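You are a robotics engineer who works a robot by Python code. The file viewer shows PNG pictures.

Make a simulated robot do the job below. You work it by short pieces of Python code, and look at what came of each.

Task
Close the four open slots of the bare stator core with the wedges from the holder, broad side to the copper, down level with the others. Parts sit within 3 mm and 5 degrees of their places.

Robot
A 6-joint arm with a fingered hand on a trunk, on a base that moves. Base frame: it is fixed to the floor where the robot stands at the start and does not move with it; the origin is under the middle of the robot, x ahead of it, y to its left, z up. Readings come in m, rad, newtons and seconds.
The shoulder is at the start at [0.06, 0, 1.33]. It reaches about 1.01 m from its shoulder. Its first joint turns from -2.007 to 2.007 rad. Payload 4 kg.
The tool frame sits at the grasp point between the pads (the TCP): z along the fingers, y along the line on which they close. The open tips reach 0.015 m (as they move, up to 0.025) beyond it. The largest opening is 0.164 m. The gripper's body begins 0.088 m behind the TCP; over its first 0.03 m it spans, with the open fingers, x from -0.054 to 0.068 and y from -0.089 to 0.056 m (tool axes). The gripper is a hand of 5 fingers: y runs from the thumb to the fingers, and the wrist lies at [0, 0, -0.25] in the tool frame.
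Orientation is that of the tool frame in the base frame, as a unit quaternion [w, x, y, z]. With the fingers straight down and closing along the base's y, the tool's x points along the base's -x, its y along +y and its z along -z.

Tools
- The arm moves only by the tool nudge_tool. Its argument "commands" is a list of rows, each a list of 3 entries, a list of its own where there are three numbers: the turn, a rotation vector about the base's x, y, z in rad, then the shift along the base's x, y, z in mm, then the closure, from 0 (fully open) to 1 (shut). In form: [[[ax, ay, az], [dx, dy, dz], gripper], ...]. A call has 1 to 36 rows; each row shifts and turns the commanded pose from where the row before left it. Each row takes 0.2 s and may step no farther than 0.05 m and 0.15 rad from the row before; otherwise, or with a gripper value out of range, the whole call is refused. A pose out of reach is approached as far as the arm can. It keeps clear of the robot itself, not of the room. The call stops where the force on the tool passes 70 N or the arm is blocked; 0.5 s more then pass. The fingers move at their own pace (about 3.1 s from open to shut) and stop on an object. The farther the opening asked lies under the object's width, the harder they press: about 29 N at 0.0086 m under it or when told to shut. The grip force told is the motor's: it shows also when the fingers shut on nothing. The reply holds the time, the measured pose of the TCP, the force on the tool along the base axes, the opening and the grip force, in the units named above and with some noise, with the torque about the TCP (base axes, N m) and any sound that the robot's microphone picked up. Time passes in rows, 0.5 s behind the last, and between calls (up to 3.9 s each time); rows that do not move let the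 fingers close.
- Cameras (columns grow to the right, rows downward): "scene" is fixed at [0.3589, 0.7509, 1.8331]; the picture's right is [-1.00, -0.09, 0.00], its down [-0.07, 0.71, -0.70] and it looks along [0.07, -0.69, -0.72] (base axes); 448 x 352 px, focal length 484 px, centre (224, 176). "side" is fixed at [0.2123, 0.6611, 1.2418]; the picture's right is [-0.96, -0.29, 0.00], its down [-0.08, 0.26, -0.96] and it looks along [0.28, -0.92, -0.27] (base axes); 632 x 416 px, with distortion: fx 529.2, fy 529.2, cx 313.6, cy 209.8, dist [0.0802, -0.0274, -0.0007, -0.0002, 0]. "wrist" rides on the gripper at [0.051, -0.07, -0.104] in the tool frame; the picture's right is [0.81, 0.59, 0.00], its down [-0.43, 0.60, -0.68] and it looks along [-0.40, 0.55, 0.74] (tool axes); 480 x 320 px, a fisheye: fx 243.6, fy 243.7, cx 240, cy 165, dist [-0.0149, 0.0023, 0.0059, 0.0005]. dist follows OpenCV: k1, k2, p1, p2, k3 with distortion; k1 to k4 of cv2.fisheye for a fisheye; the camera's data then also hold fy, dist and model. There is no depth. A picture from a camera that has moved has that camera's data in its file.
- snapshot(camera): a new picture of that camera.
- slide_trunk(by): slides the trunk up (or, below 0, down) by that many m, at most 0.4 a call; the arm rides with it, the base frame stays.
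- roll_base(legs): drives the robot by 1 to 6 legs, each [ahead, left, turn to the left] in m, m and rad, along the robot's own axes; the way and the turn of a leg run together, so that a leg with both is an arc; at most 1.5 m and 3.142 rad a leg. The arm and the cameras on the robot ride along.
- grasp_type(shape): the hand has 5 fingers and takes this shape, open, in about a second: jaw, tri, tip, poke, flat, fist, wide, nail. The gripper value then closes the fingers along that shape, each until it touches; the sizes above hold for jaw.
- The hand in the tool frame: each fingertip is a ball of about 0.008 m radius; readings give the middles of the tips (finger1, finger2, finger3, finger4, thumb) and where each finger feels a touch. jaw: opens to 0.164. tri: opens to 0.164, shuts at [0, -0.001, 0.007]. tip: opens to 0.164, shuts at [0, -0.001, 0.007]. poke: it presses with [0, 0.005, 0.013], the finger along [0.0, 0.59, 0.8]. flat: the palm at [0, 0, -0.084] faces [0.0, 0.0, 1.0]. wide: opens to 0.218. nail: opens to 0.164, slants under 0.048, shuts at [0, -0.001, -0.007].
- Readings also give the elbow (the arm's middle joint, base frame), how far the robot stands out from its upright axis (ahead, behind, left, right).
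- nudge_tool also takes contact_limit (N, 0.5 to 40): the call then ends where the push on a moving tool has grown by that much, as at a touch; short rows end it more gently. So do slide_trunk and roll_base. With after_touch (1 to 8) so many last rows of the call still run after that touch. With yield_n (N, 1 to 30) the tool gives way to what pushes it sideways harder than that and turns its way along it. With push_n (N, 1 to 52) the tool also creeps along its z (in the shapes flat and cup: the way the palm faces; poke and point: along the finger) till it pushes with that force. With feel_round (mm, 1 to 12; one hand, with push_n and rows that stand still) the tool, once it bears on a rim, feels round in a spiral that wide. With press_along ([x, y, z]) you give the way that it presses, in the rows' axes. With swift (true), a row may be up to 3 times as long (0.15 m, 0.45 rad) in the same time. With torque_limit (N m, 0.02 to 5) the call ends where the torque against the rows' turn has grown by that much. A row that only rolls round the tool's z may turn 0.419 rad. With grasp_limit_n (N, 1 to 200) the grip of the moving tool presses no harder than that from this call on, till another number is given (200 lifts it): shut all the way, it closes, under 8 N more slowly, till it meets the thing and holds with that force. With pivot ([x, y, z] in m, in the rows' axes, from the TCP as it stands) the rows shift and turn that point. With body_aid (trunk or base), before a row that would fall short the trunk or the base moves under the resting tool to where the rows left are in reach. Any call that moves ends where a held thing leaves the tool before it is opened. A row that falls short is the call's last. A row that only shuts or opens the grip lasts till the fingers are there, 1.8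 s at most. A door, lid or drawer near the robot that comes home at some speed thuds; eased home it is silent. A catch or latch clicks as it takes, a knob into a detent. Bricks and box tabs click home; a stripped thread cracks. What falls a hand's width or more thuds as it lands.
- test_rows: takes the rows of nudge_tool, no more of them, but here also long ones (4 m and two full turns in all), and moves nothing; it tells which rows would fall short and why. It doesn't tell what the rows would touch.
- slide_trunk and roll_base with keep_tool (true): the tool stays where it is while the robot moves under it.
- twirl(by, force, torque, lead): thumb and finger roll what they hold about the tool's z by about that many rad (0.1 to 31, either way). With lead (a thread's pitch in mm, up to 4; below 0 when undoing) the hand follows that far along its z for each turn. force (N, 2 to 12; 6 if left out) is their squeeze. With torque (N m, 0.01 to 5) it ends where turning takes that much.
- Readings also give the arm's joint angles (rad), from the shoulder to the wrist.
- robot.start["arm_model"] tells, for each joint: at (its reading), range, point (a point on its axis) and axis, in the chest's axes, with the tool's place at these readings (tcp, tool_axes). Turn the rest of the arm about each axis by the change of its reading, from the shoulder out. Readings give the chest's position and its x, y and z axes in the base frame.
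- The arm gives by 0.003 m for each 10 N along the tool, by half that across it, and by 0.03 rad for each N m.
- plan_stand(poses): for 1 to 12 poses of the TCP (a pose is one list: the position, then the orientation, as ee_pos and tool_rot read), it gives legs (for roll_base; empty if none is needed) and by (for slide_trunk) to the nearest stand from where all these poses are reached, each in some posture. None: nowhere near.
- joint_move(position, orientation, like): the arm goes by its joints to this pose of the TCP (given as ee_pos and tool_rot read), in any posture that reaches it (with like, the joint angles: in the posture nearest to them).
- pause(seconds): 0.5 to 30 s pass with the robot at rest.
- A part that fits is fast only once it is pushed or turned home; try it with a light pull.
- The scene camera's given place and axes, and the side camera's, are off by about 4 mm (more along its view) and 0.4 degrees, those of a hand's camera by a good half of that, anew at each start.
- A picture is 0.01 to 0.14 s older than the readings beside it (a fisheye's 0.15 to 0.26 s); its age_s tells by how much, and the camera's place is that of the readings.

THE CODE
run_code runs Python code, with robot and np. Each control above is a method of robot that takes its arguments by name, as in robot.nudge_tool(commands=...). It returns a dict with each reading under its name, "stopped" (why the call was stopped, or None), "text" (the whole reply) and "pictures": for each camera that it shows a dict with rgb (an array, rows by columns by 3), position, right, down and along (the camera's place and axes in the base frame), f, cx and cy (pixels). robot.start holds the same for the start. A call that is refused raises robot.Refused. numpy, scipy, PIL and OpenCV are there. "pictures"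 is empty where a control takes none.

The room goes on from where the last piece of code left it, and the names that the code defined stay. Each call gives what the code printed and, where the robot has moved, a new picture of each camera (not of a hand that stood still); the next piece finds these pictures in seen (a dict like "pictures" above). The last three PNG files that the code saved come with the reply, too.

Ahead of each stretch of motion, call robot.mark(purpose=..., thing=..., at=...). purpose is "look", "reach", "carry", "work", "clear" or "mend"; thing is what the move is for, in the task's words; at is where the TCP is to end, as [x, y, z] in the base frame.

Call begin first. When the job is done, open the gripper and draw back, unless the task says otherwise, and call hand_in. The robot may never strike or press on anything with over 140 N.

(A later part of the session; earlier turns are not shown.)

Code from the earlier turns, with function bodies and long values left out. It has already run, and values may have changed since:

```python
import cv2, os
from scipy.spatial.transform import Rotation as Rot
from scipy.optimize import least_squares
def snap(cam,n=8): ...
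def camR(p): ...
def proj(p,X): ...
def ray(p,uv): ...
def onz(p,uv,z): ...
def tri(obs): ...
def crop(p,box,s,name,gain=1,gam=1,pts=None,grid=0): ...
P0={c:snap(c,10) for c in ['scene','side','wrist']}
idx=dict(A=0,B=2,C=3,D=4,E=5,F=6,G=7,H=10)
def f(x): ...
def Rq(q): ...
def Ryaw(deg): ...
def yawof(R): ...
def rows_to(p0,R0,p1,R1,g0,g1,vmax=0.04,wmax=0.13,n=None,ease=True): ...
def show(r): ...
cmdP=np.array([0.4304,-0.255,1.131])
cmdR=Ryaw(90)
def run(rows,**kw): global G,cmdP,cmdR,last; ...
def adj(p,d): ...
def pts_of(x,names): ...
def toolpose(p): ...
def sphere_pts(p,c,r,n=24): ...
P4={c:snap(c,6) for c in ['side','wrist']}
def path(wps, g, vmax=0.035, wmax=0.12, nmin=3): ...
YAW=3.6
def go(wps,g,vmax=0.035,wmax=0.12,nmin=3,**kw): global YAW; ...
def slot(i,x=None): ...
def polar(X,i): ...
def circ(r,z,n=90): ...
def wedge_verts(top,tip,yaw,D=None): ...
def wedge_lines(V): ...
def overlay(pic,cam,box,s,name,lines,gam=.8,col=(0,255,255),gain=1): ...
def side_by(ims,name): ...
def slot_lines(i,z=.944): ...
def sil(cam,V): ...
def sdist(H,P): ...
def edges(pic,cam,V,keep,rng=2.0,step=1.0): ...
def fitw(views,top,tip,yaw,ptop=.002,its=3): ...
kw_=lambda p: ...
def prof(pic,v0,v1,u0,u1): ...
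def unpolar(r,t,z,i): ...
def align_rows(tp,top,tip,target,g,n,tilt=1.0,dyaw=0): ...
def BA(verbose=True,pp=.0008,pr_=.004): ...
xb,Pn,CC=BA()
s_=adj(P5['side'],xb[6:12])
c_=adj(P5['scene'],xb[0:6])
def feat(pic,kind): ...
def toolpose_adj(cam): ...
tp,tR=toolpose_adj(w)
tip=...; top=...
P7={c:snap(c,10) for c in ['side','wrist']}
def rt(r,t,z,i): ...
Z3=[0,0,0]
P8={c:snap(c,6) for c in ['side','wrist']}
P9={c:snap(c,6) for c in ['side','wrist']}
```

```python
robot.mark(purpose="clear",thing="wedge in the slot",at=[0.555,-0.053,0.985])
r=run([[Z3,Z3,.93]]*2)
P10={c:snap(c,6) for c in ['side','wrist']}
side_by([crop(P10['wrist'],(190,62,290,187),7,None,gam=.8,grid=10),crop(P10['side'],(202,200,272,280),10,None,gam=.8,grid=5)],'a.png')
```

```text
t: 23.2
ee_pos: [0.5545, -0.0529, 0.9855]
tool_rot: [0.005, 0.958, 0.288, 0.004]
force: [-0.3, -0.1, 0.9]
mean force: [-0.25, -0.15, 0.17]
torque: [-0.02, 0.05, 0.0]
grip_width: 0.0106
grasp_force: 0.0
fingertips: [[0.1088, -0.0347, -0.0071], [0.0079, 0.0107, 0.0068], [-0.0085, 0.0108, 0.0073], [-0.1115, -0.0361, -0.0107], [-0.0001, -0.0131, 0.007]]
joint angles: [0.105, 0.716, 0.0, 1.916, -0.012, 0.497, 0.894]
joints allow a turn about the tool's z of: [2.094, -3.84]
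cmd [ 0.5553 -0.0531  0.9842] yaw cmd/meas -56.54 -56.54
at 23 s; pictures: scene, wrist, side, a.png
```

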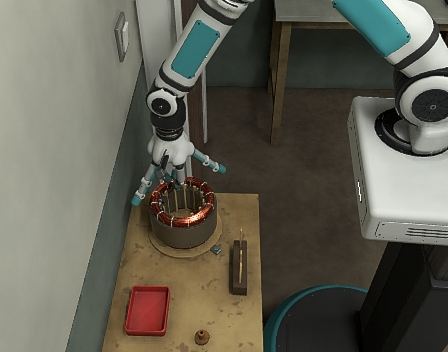

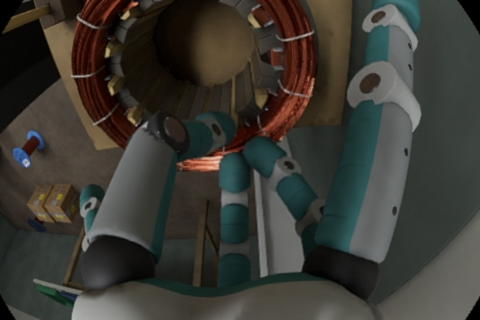

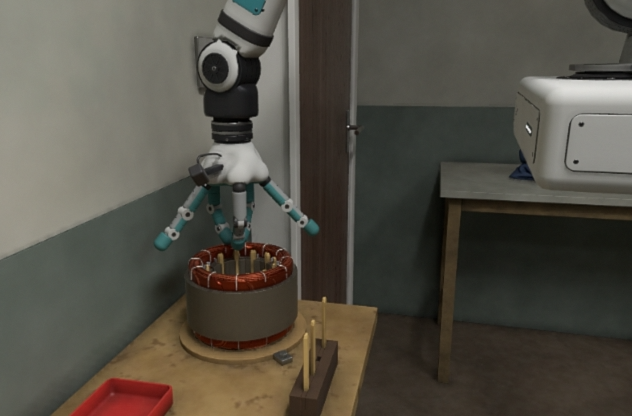

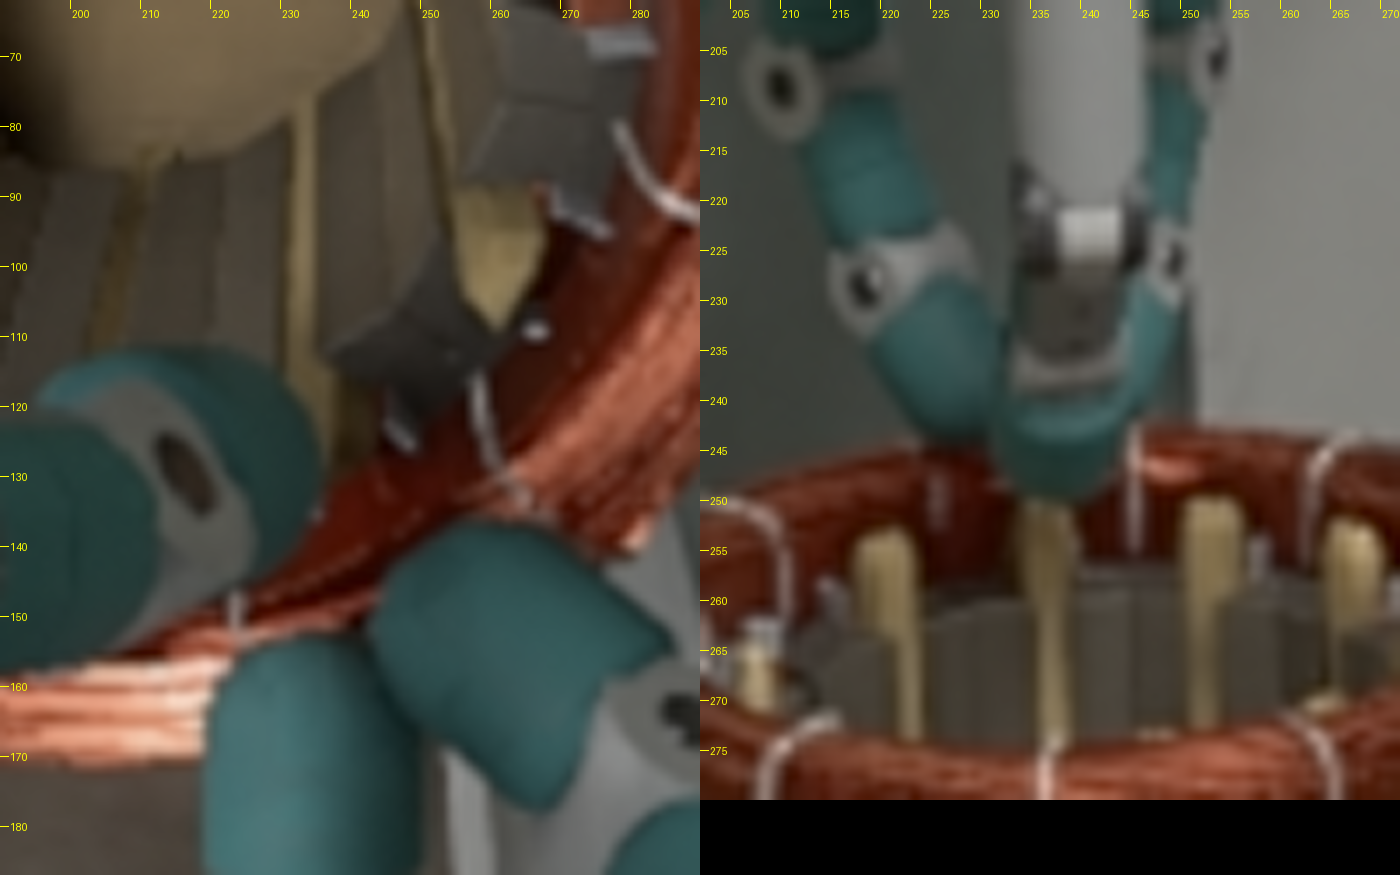

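```python
def seated(i,z=None):
    sp,sy=slot(i);z=xb[22] if z is None else z
    t=np.r_[sp,z];return wedge_lines(wedge_verts(t,t-[0,0,.1],sy))[:12]
w=adj(P10['wrist'],xb[12:18])
Ls=sum([seated(i) for i in [0,1,2,3,4,5,10]],[])
overlay(P10['wrist'],w,(95,30,295,150),6,'a.png',Ls,gam=.6)
side_by([crop(P10['wrist'],(220,85,275,140),12,None,gam=.55,grid=5),overlay(P10['side'],s_,(212,235,262,275),14,None,Ls)],'b.png')
```

```text
at 23 s; pictures: a.png, b.png
```

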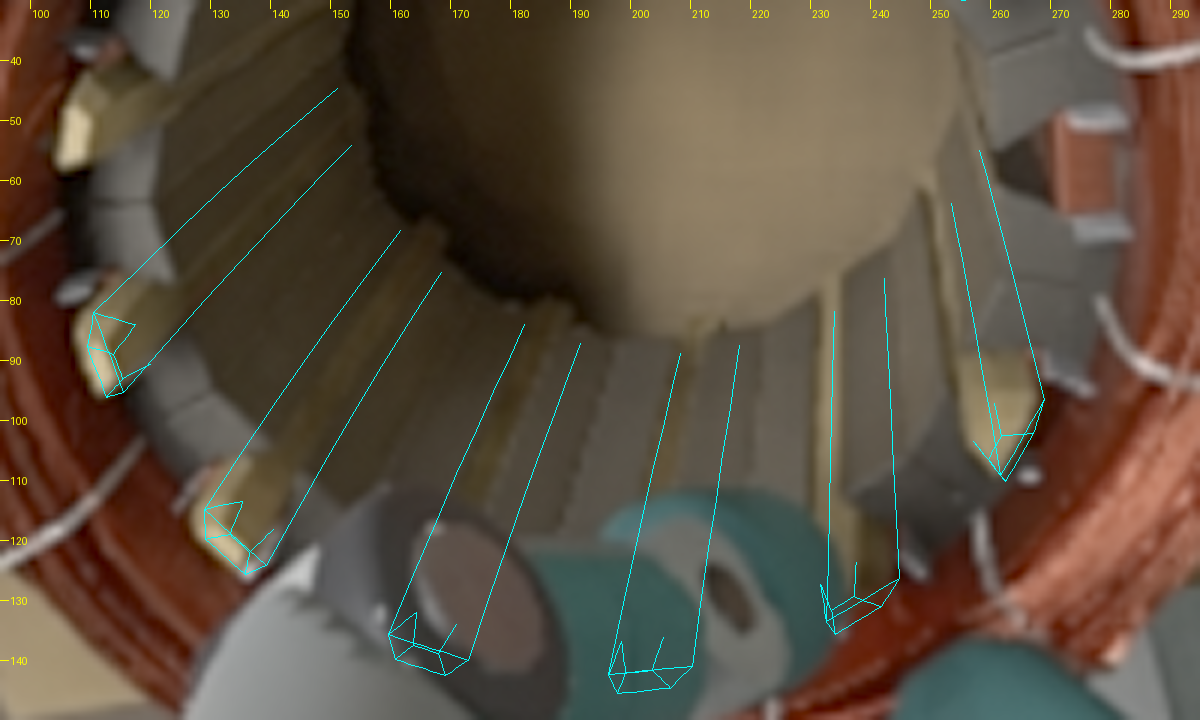

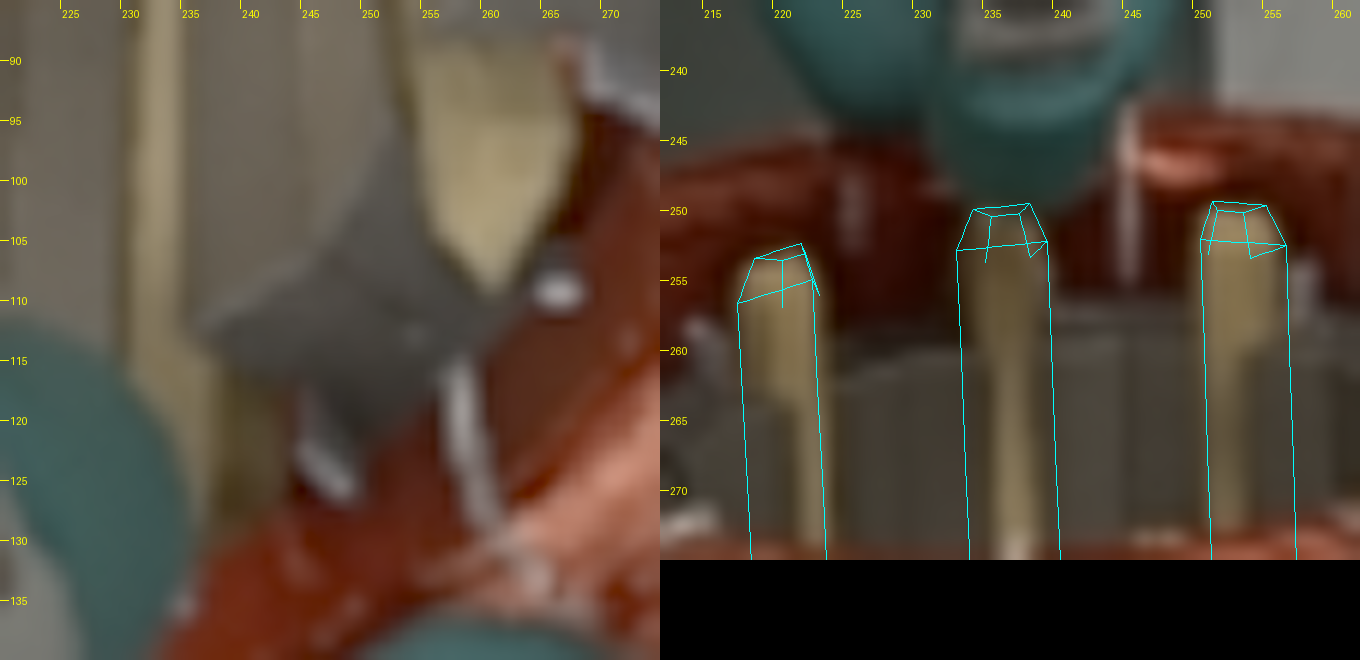

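```python
def go2(wps,g,**kw):
    # like go, but also takes out any lean of the tool on the way
    global YAW
    pk={k:kw.pop(k) for k in ('vmax','wmax','nmin') if k in kw}
    YAW=yawof(cmdR)+360*round((YAW-yawof(cmdR))/360)
    rows=path(wps,g,**pk)
    R=cmdR
    for x in rows: R=Rot.from_rotvec(x[0])*R
    lean=(Ryaw(YAW)*cmdR.inv()).as_rotvec();n=len(rows);k0=min(3,n//3);acc=0
    for j,x in enumerate(rows):
        dz=x[0][2]
        if j>=k0:
            l=Rot.from_rotvec([0,0,acc]).apply(lean)/(n-k0)
            x[0]=(Rot.from_rotvec([0,0,dz])*Rot.from_rotvec(l)).as_rotvec().tolist()
        acc+=dz
    t=robot.test_rows(commands=rows)['text']
    if not t.startswith('every row'): print(t);return None
    r=run(rows,**kw);YAW=wps[-1][1];return r
YAW=-56.5
g1=Pn['w1']+[0.0027,-0.0003,0];g1[2]=0.9465;print(g1)
robot.mark(purpose="reach",thing="second wedge in the holder",at=g1.tolist())
p=cmdP.copy()
r=go2([(p+[0,0,.022],-56.5),(np.array([.50,.015,1.025]),-35),(g1+[.012,-.012,.062],0),(g1+[0,0,.035],3.7),(g1,3.7)],.87,vmax=.03)
Q1={c:snap(c,8) for c in ['side','wrist','scene']}
Ls=sum([seated(i) for i in [0,1,2,3]],[])
side_by([crop(Q1['wrist'],(205,90,275,180),8,None,gam=.8,grid=5),overlay(Q1['side'],s_,(212,235,272,275),14,None,Ls)],'b.png')
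crop(Q1['side'],(200,235,285,280),14,'a.png',gam=.8,grid=5)
```

```text
[0.37845006 0.15179083 0.9465    ]
t: 26.7
ee_pos: [0.3772, 0.1518, 0.9455]
tool_rot: [0.0, 0.683, 0.73, 0.001]
force: [-0.1, -0.2, 1.0]
torque: [-0.04, 0.04, 0.02]
grip_width: 0.0207
grasp_force: 0.0
fingertips: [[0.1101, -0.0347, -0.0078], [0.011, 0.0152, 0.0067], [-0.0112, 0.0143, 0.0079], [-0.1099, -0.0348, -0.0077], [0.0006, -0.0168, 0.0068]]
joint angles: [-0.443, 0.641, 0.0, 2.327, 0.009, 0.171, 0.368]
joints allow a turn about the tool's z of: [2.618, -3.316]
cmd [0.3785 0.1518 0.9465] yaw cmd/meas 3.7 3.81
at 27 s; pictures: scene, wrist, side, b.png, a.png
```

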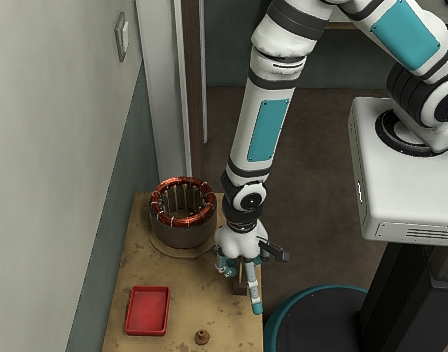

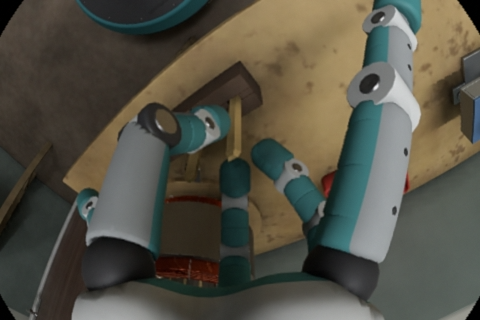

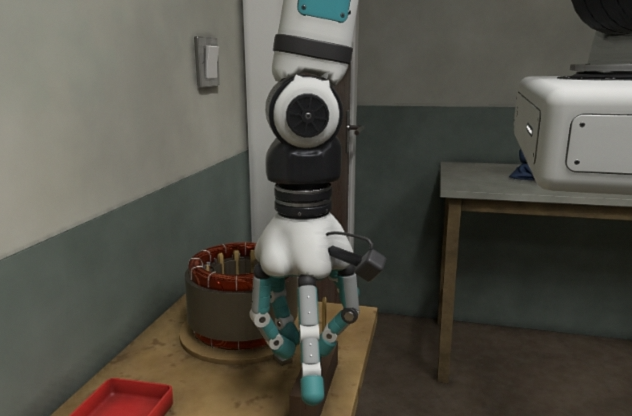

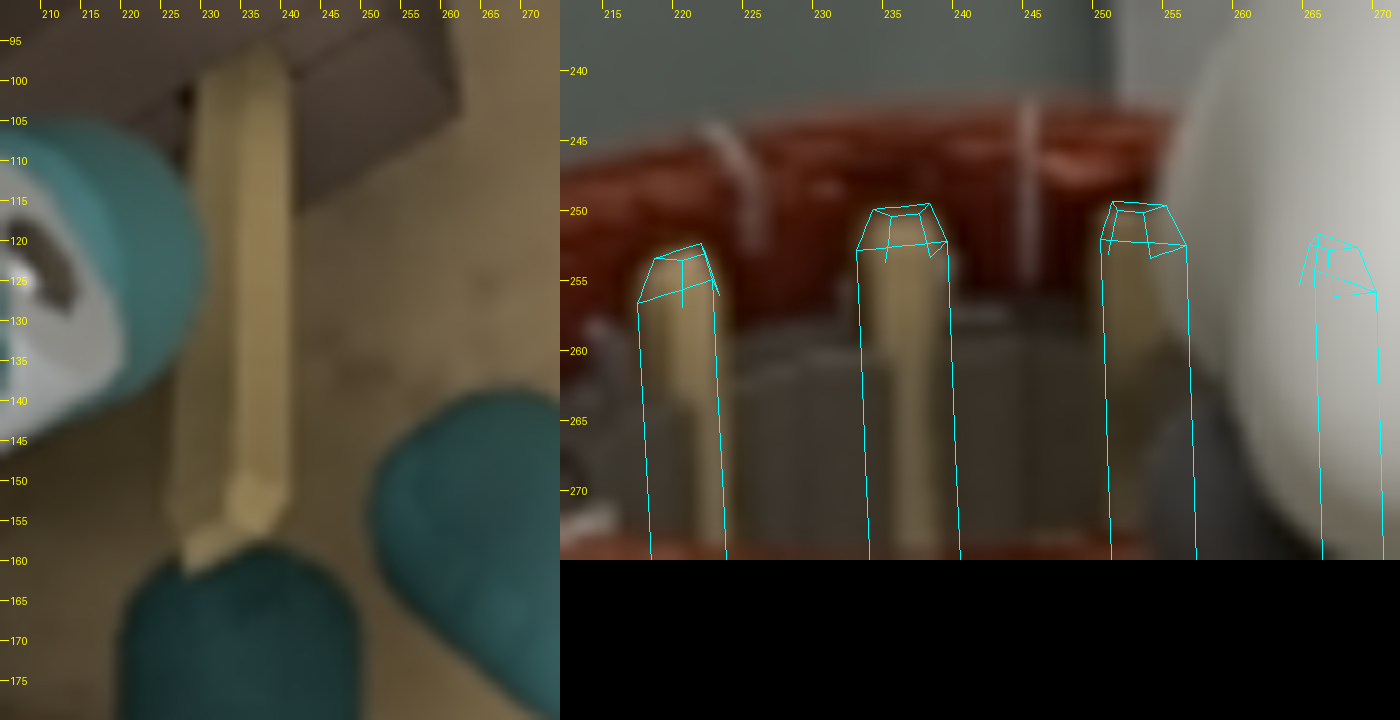

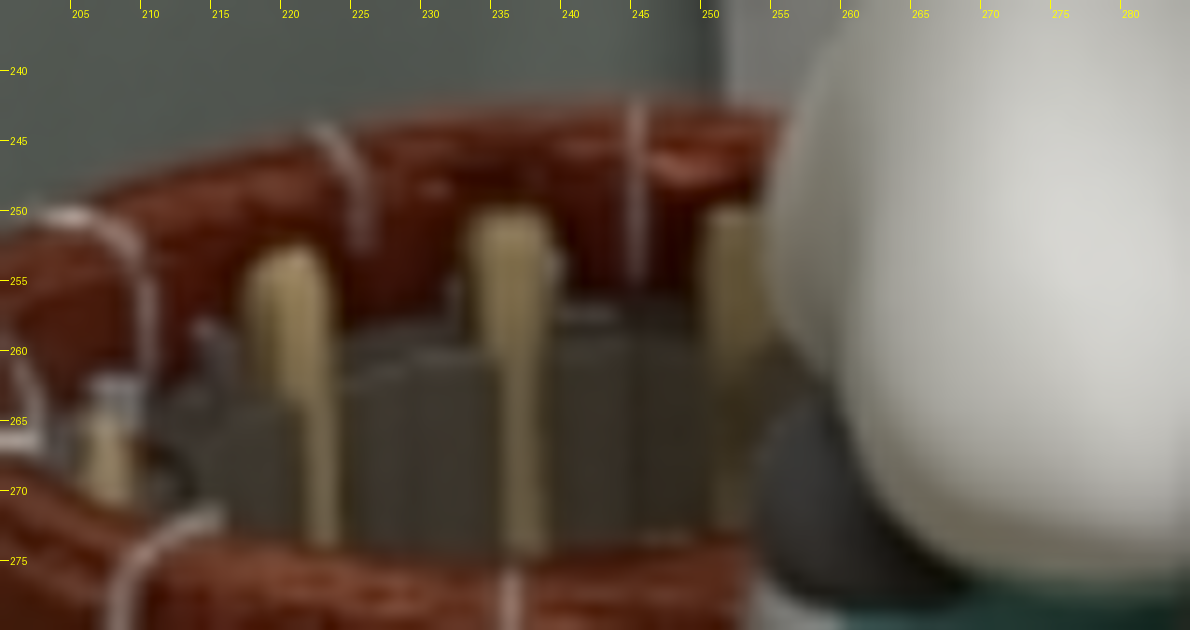

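```python
r=run([[Z3,[-0.6,-0.8,0],0.93],[Z3,Z3,1.0],[Z3,Z3,1.0]],grasp_limit_n=15)
Q2={c:snap(c,6) for c in ['wrist']}
side_by([crop(p['wrist'],(205,90,275,180),8,None,gam=.8,grid=5) for p in (Q2,P4)],'b.png')
```

```text
t: 28.8
ee_pos: [0.377, 0.1527, 0.9465]
tool_rot: [0.001, 0.683, 0.73, 0.001]
force: [0.3, -0.8, -0.7]
mean force: [0.15, 0.15, -0.03]
torque: [0.0, 0.0, 0.01]
grip_width: 0.0009
grasp_force: 15.1
fingertips: [[0.0976, -0.0318, 0.0016], [0.0057, 0.0083, 0.0067], [-0.006, 0.0085, 0.0073], [-0.0996, -0.0326, 0.0], [-0.0001, -0.0065, 0.0054]]
touch: [-, [0.0034, 0.0035, 0.0072], [-0.0042, 0.0042, 0.007], -, [-0.0002, -0.0022, 0.0056]]
joint angles: [-0.445, 0.639, 0.0, 2.33, 0.009, 0.169, 0.37]
joints allow a turn about the tool's z of: [2.618, -3.316]
cmd [0.3779 0.151  0.9465] yaw cmd/meas 3.7 3.81
at 29 s; pictures: scene, wrist, side, b.png
```

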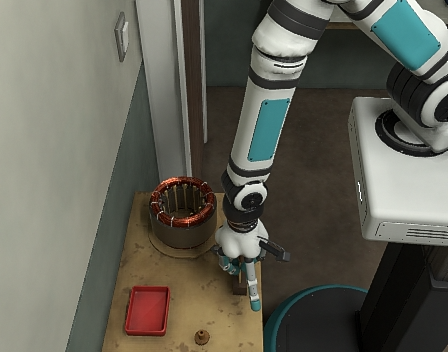

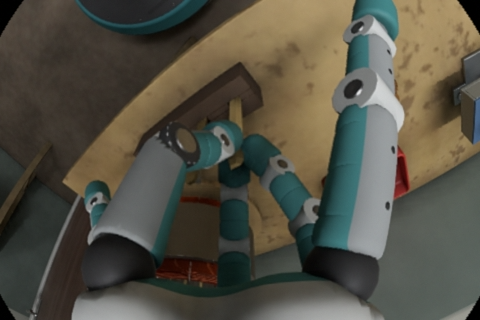

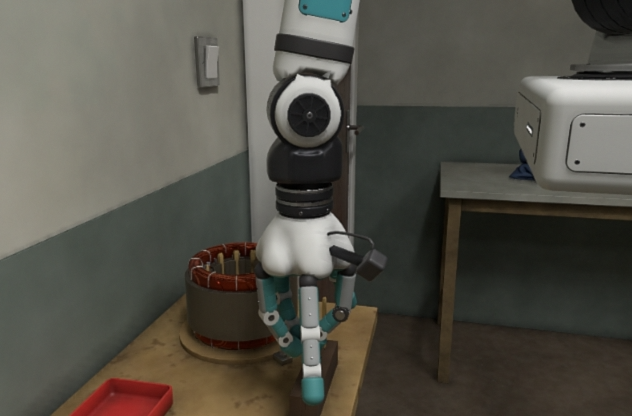

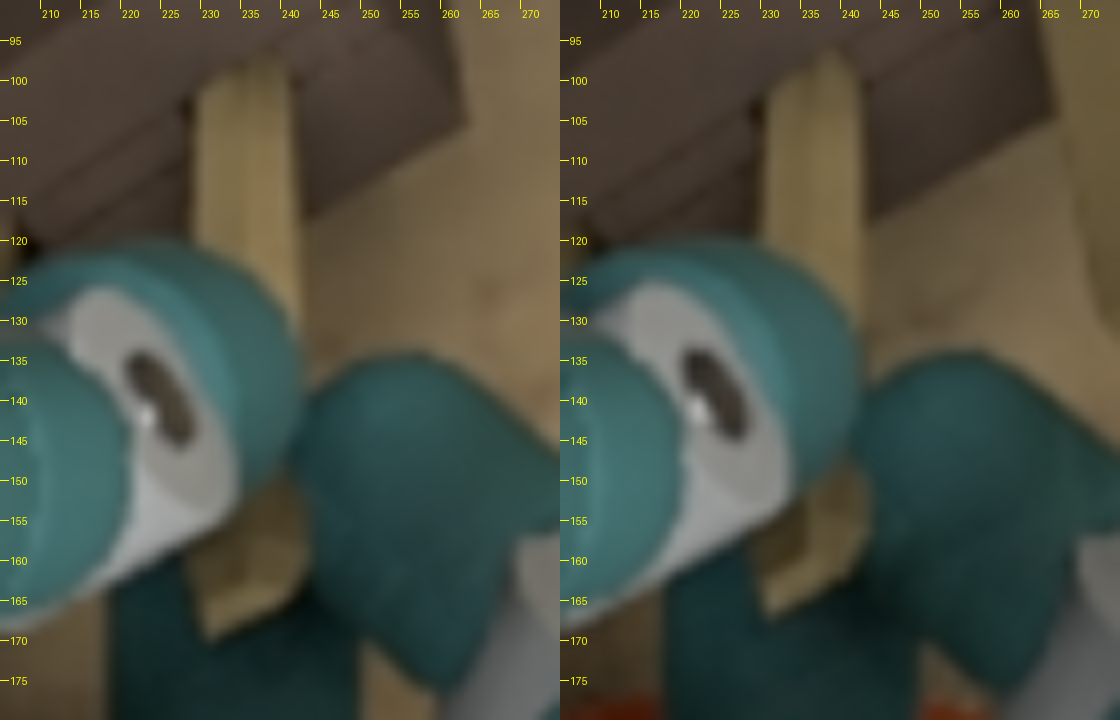

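```python
print('table far corner',onz(CC[id(P0['wrist'])],(180.3,159.5),.847),onz(c_,(135,192.3),.847),onz(c_,(101,351),.847))
sp,sy=slot(11);print(sp,sy)
tgt=unpolar(50,0,1044,11)
robot.mark(purpose="carry",thing="second wedge to the open slot",at=tgt.tolist())
p=cmdP.copy()
r=go2([(p+[0,0,.045],3.7),(p+[0.003,0,.11],3.7),(p+[0.05,-0.04,.14],3.7),(unpolar(38,8,1083,11),sy),(unpolar(48,0,1064,11),sy),(tgt,sy)],1.0,vmax=.03)
Q3={c:snap(c,10) for c in ['scene','side','wrist']}
w=adj(Q3['wrist'],xb[12:18])
idx.update(I=1);Pn=dict(Pn);Pn['I']=np.r_[slot(1)[0],xb[22]]
crop(Q3['wrist'],(125,0,285,125),8,'a.png',gam=.8,grid=10,pts=proj(w,[Pn[k] for k in idx]))
print({k:proj(w,Pn[k]).round(1) for k in idx})
side_by([crop(Q3['side'],(185,195,235,280),12,None,gam=.8,grid=5),crop(Q3['scene'],(145,155,180,220),15,None,gam=.8,grid=5)],'b.png')
```

```text
table far corner [ 0.67932671 -0.12711528  0.847     ] [ 0.68448446 -0.12169401  0.847     ] [0.65528547 0.32879276 0.847     ]
[ 0.57756617 -0.00922961] 3.558190787563092
t: 32.5
ee_pos: [0.5756, -0.0089, 1.0433]
tool_rot: [0.0, 0.683, 0.73, 0.001]
force: [0.3, -0.3, 0.6]
torque: [-0.01, 0.0, -0.03]
grip_width: 0.0003
grasp_force: 15.4
fingertips: [[0.0954, -0.0308, 0.0027], [0.0057, 0.0083, 0.0067], [-0.006, 0.0085, 0.0073], [-0.0901, -0.0287, 0.0046], [-0.0001, -0.0061, 0.0064]]
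touch: [-, [0.0031, 0.0046, 0.0072], [-0.0037, 0.0038, 0.007], -, [0.0004, -0.0011, 0.0057]]
joint angles: [0.021, 0.627, 0.0, 1.864, 0.003, 0.649, -0.091]
joints allow a turn about the tool's z of: [2.967, -2.793]
cmd [ 0.5777 -0.0092  1.044 ] yaw cmd/meas 3.56 3.81
{'A': array([[209.9, 100.8]]), 'B': array([[157. ,  82.5]]), 'C': array([[142.8,  57.9]]), 'D': array([[143. ,  28.7]]), 'E': array([[159.7,   2.1]]), 'F': array([[190. , -12.8]]), 'G': array([[224.8,  -9.7]]), 'H': array([[257.1,  69.7]]), 'I': array([[181.2,  97.7]])}
at 32 s; pictures: scene, wrist, side, a.png, b.png
```

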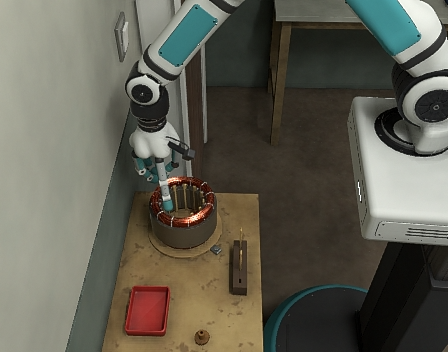

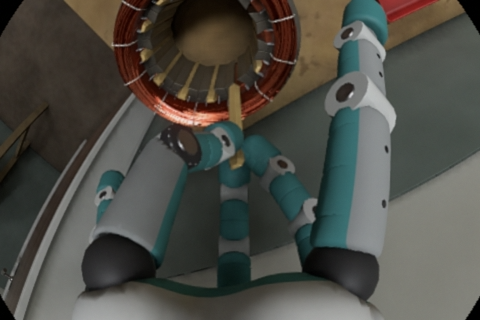

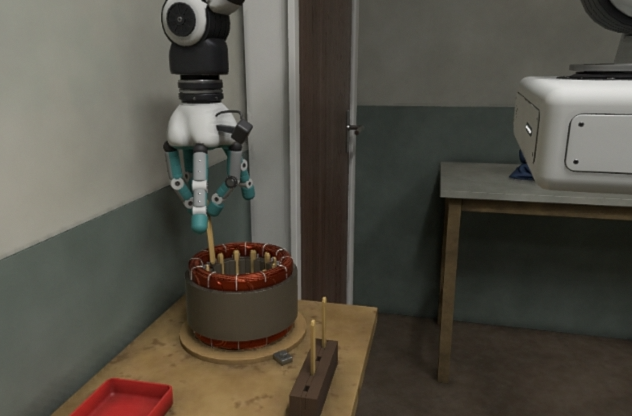

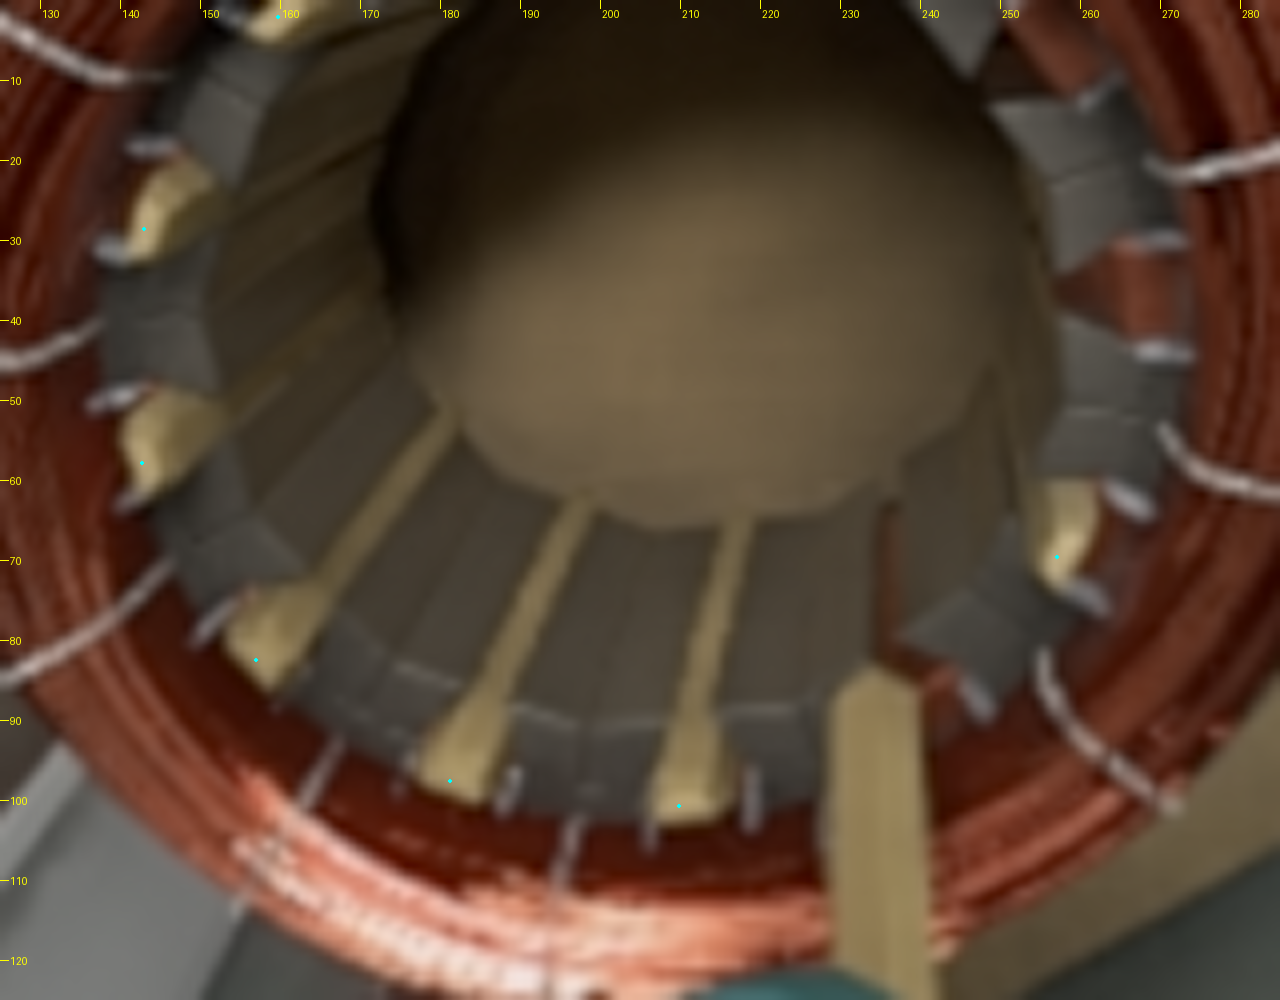

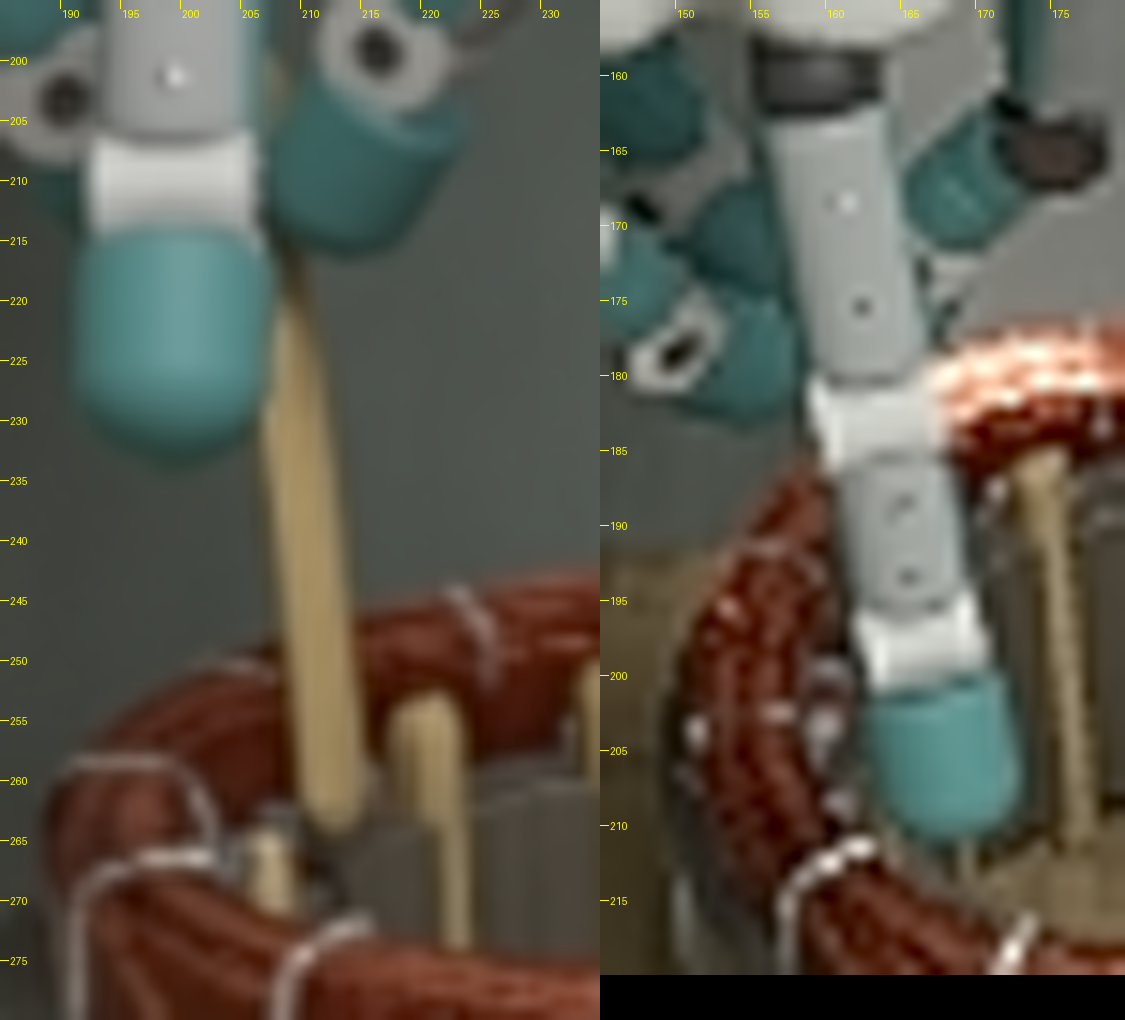

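```python
def pnp(pic,picks,sig=.4):
    base=adj(pic,xb[12:18]);ks=list(picks)
    Xs=np.array([np.r_[slot(idx[k])[0],xb[22]] for k in ks]);U=np.array([picks[k] for k in ks])
    s=least_squares(lambda d:np.r_[((proj(adj(base,d),Xs)-U)/sig).ravel(),d/np.r_[[.0008]*3,[.004]*3]],np.zeros(6),x_scale=.001,loss='soft_l1')
    print('pnp',s.x.round(4),(s.fun[:-6]*sig).round(1));return adj(base,s.x)
w=pnp(Q3['wrist'],dict(A=(210.7,100.7),I=(181.5,97.9),B=(156.8,82.5),C=(142.3,57.3),D=(143.3,28.3),H=(257.3,69.3)))
tp,tR=toolpose_adj(w)
top,tip,V=fitw([(feat(Q3['wrist'],'yel'),w,lambda p:p[1]<118 or p[1]>162 and p[0]<240),(feat(Q3['side'],'yel'),s_,lambda p:p[1]>234 or (p[1]>220 and p[0]>210))],tp+tR@[-.0003,-.0005,-.008],tp+tR@[-.001,-.0045,.092],3.6,its=4)
print('top',polar(top,11),tR.T@(top-tp),'tip',polar(tip,11),tR.T@(tip-tp))
Ls=wedge_lines(V)+slot_lines(11)+seated(0)[:6]+seated(10)[:6]
side_by([overlay(Q3['wrist'],w,(200,55,270,175),9,None,Ls),overlay(Q3['side'],s_,(190,195,235,275),13,None,Ls)],'b.png')
```

```text
pnp [-0.0002 -0.      0.0005  0.      0.0003 -0.0003] [-0.6 -0.  -0.2 -0.4  0.3 -0.2  0.5  0.4 -0.3  0.1  0.1  0.1]
n edges [100, 77] rms 0.53 sd mm [0.15 0.14 0.37]
top [  51.4   -2.  1051. ] [-0.00122704  0.00064571 -0.00757926] tip [ 46.1  -2.2 951.2] [-0.00151215 -0.00470195  0.09227725]
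at 32 s; pictures: b.png
```

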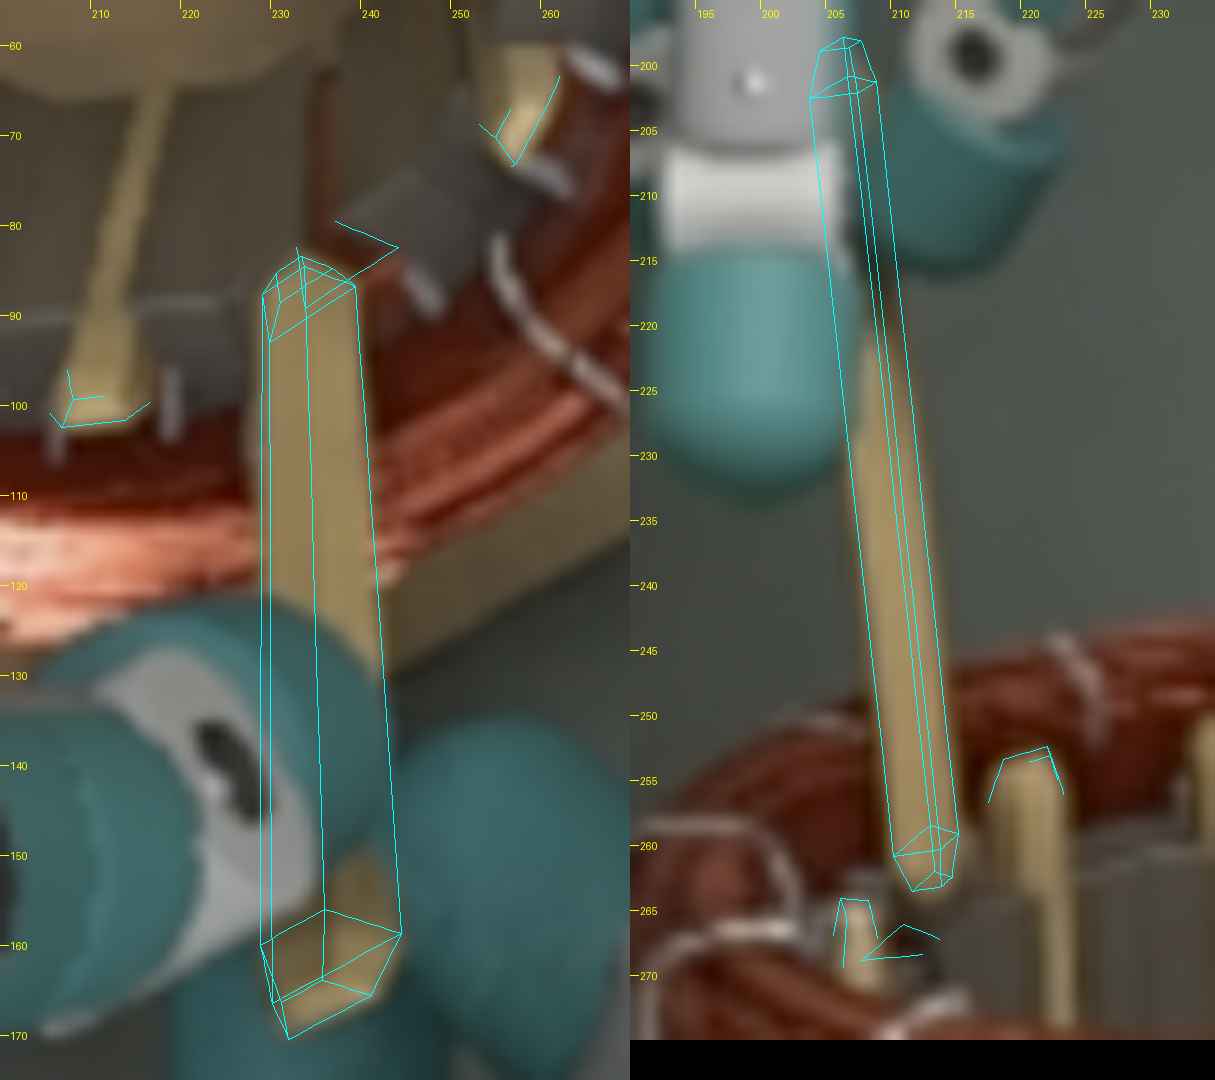

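```python
topT=tR.T@(top-tp);tipT=tR.T@(tip-tp)
r=run(align_rows(tp,top,tip,unpolar(49.3,0,947,11),1.0,3,tilt=.85),contact_limit=3)
Q4={c:snap(c,10) for c in ['side','wrist']}
def track(ref,refcam,pic,keys,hw=7):
    # carry the seated wedge tops from a located picture into a new one by patch matching
    base=adj(pic,xb[12:18]);out={}
    for k in keys:
        X=np.r_[slot(idx[k])[0],xb[22]];u0=proj(refcam,X)[0];u1=proj(base,X)[0]
        if min(u0[1],u1[1])<hw+5: continue
        S_=8;g=np.arange(-hw*S_,hw*S_+1)/S_;G_=np.arange(-(hw+4)*S_,(hw+4)*S_+1)/S_
        def samp(p,u,g):
            mx,my=np.meshgrid(u[0]+g-.5,u[1]+g-.5);return cv2.remap(p['rgb'].astype(np.float32),mx.astype(np.float32),my.astype(np.float32),cv2.INTER_CUBIC)
        m=cv2.matchTemplate(samp(pic,u1,G_),samp(ref,u0,g),cv2.TM_CCOEFF_NORMED);_,mv,_,loc=cv2.minMaxLoc(m)
        if mv>.75: out[k]=u1+np.array(loc)/S_-4
    return out
w3_=w
pk=track(Q3['wrist'],w3_,Q4['wrist'],'AIBCDH');print(pk)
w=pnp(Q4['wrist'],pk);tp,tR=toolpose_adj(w)
top,tip,V=fitw([(feat(Q4['wrist'],'yel'),w,lambda p:p[1]<118 or p[1]>162 and p[0]<240),(feat(Q4['side'],'yel'),s_,lambda p:p[1]>237 and (p[1]<261 or p[0]>210))],tp+tR@topT,tp+tR@tipT,3.6,its=4)
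print('top',polar(top,11),tR.T@(top-tp),'tip',polar(tip,11),tR.T@(tip-tp))
Ls=wedge_lines(V)+slot_lines(11)+seated(0)[:6]+seated(10)[:6]
side_by([overlay(Q4['wrist'],w,(200,55,270,175),9,None,Ls),overlay(Q4['side'],s_,(190,195,235,275),13,None,Ls)],'b.png')
side_by([crop(Q4['wrist'],(215,62,260,107),16,None,gam=.8,grid=5),crop(Q4['side'],(195,233,225,278),16,None,gam=.8,grid=5)],'a.png')
```

```text
rv deg [ 0.23 -2.57  0.  ] shift [-1.1  2.  -4.1]
t: 33.4
ee_pos: [0.5749, -0.0062, 1.0394]
tool_rot: [0.012, 0.683, 0.73, 0.015]
force: [0.2, -0.3, 0.5]
torque: [0.0, 0.01, 0.01]
grip_width: 0.0003
grasp_force: 14.8
fingertips: [[0.0954, -0.0308, 0.0027], [0.0061, 0.008, 0.0075], [-0.006, 0.0085, 0.0073], [-0.0901, -0.0287, 0.0046], [-0.0001, -0.0061, 0.0064]]
touch: [-, [0.0027, 0.0051, 0.0066], [-0.0038, 0.0048, 0.007], -, [-0.0004, -0.0009, 0.0061]]
joint angles: [0.019, 0.613, 0.0, 1.902, 0.01, 0.585, -0.093]
joints allow a turn about the tool's z of: [2.967, -2.793]
cmd [ 0.5766 -0.0072  1.0399] yaw cmd/meas 3.56 3.81
{'A': array([206.31039002, 101.77492129]), 'I': array([177.35460988,  99.24027514]), 'B': array([152.21809814,  84.20778535]), 'C': array([137.43025289,  59.74480926]), 'D': array([136.84489267,  29.69598764]), 'H': array([254.08452812,  69.67228767])}
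pnp [ 0.0006  0.0009 -0.0003  0.0017 -0.002  -0.0012] [ 0.2  0.  -0.1 -0.2  0.1  0.  -0.2 -0.1 -0.1  0.1  0.3  0.3]
n edges [98, 53] rms 0.71 sd mm [0.18 0.15 0.51]
top [4.83e+01 1.00e+00 1.05e+03] [-2.74487694e-05 -8.12014155e-04 -9.64068557e-03] tip [4.72e+01 4.00e-01 9.50e+02] [-0.00067824 -0.00610993  0.09021676]
at 33 s; pictures: scene, wrist, side, b.png, a.png
```

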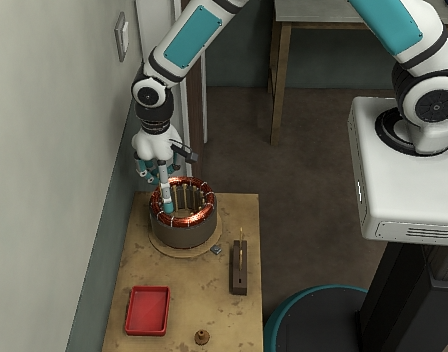

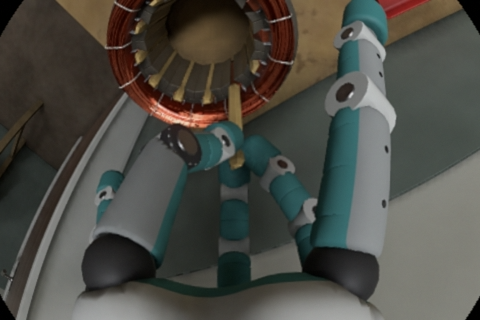

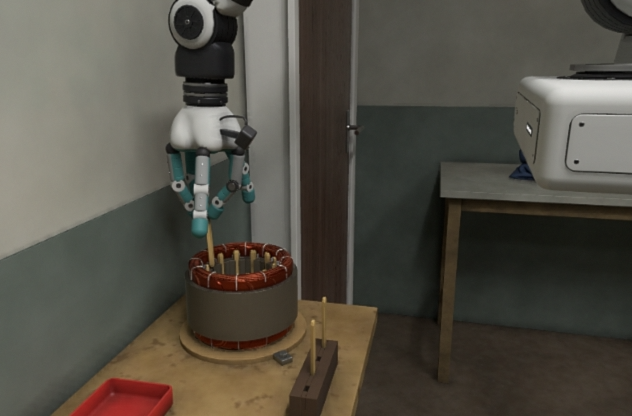

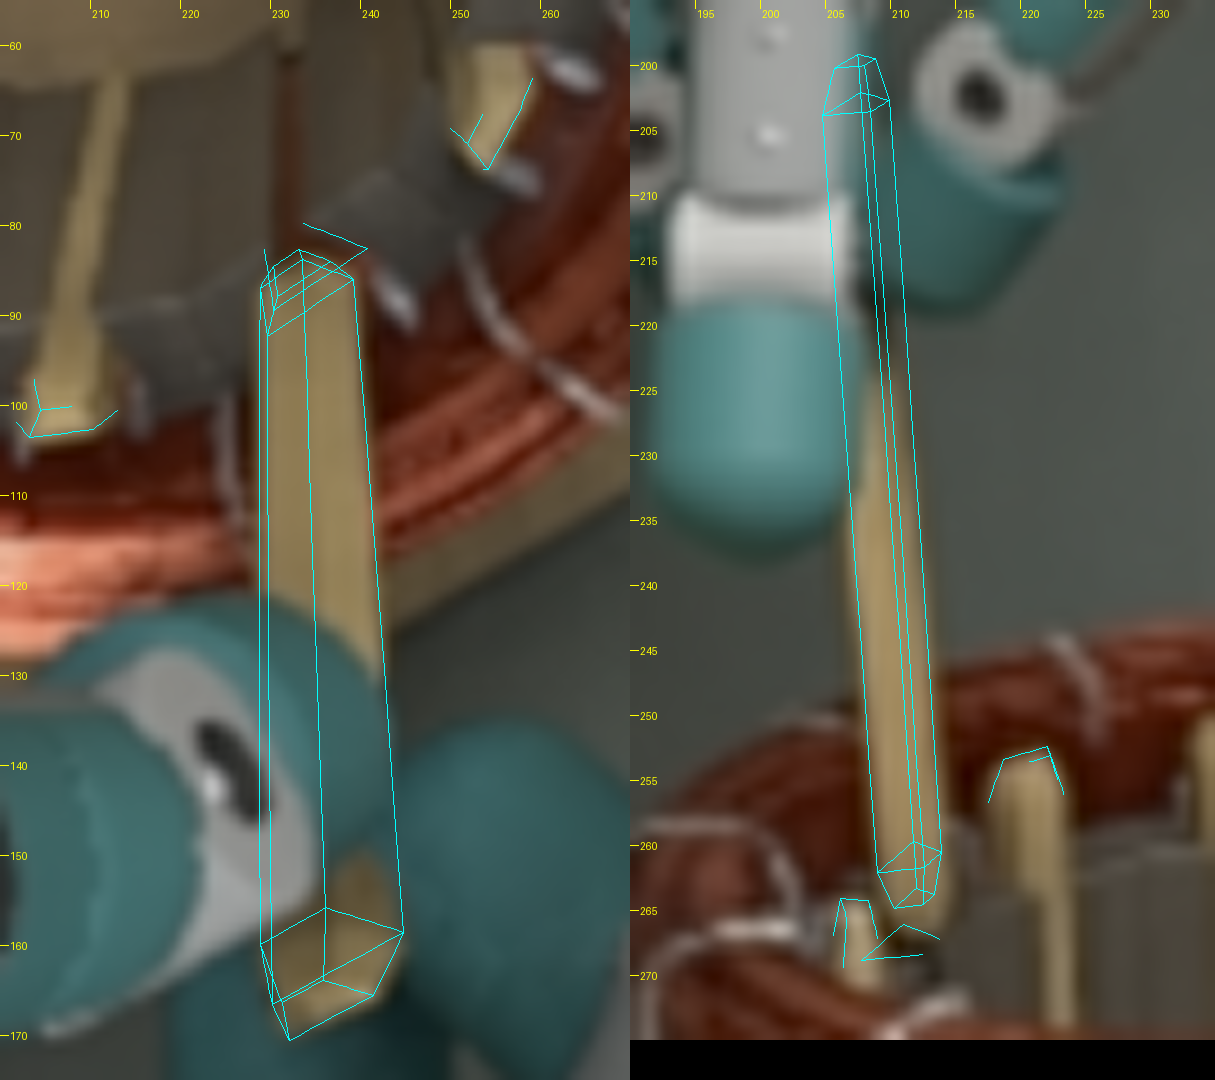

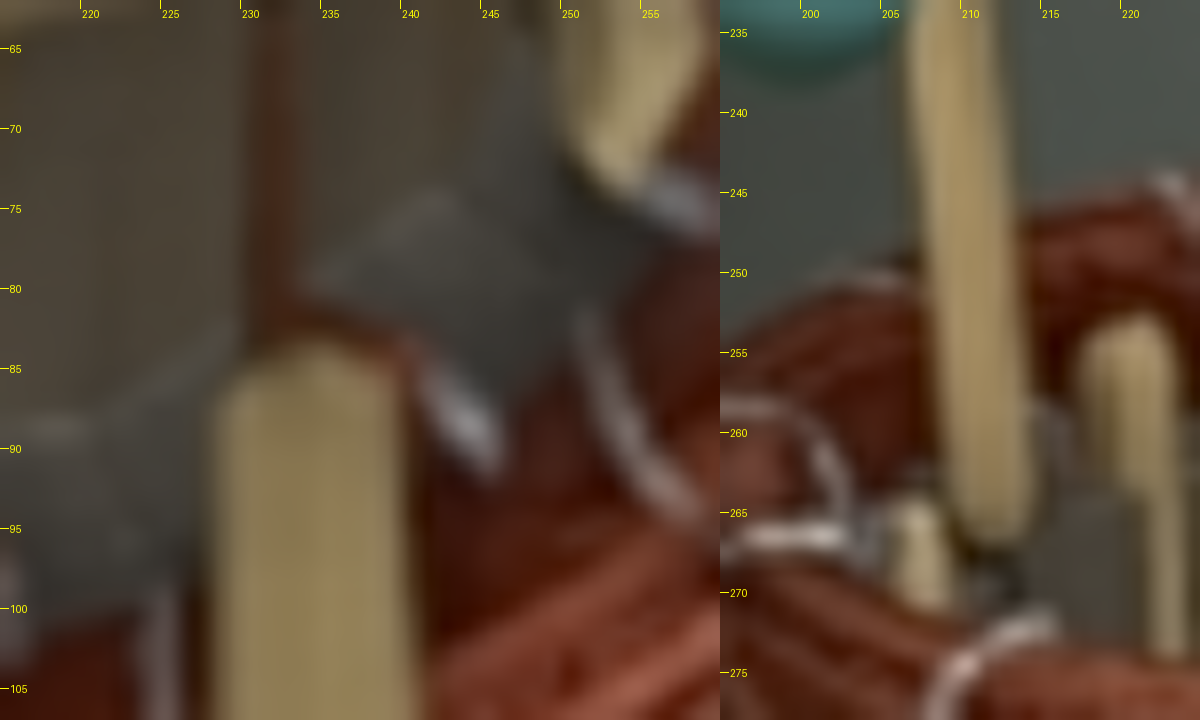

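```python
robot.mark(purpose="work",thing="second wedge into the open slot",at=[0.577,-0.007,0.985])
r=run([[Z3,rt(.7,.4,-.3,11),1.0]]+[[Z3,[0,0,-2],1.0]]*6,contact_limit=2.5)
Q5={c:snap(c,6) for c in ['side','wrist']}
side_by([crop(Q5['wrist'],(205,62,270,177),8,None,gam=.8,grid=5),crop(Q5['side'],(190,200,240,280),11,None,gam=.8,grid=5)],'a.png')
```

```text
t: 35.1
ee_pos: [0.577, -0.0066, 1.0286]
tool_rot: [0.012, 0.683, 0.73, 0.015]
force: [-0.5, 0.2, 0.2]
torque: [0.01, 0.02, -0.02]
grip_width: 0.0
grasp_force: 10.6
fingertips: [[0.0954, -0.0308, 0.0027], [0.0052, 0.0091, 0.0082], [-0.0066, 0.0093, 0.0084], [-0.089, -0.0292, 0.0064], [-0.0001, -0.0061, 0.0064]]
touch: [-, [0.0019, 0.0053, 0.0077], [-0.0044, 0.005, 0.0073], -, [-0.0002, -0.0017, 0.0063]]
joint angles: [0.017, 0.641, 0.0, 1.895, 0.01, 0.564, -0.091]
joints allow a turn about the tool's z of: [2.967, -2.793]
cmd [ 0.5773 -0.0068  1.0276] yaw cmd/meas 3.56 3.81
at 35 s; pictures: scene, wrist, side, a.png
```

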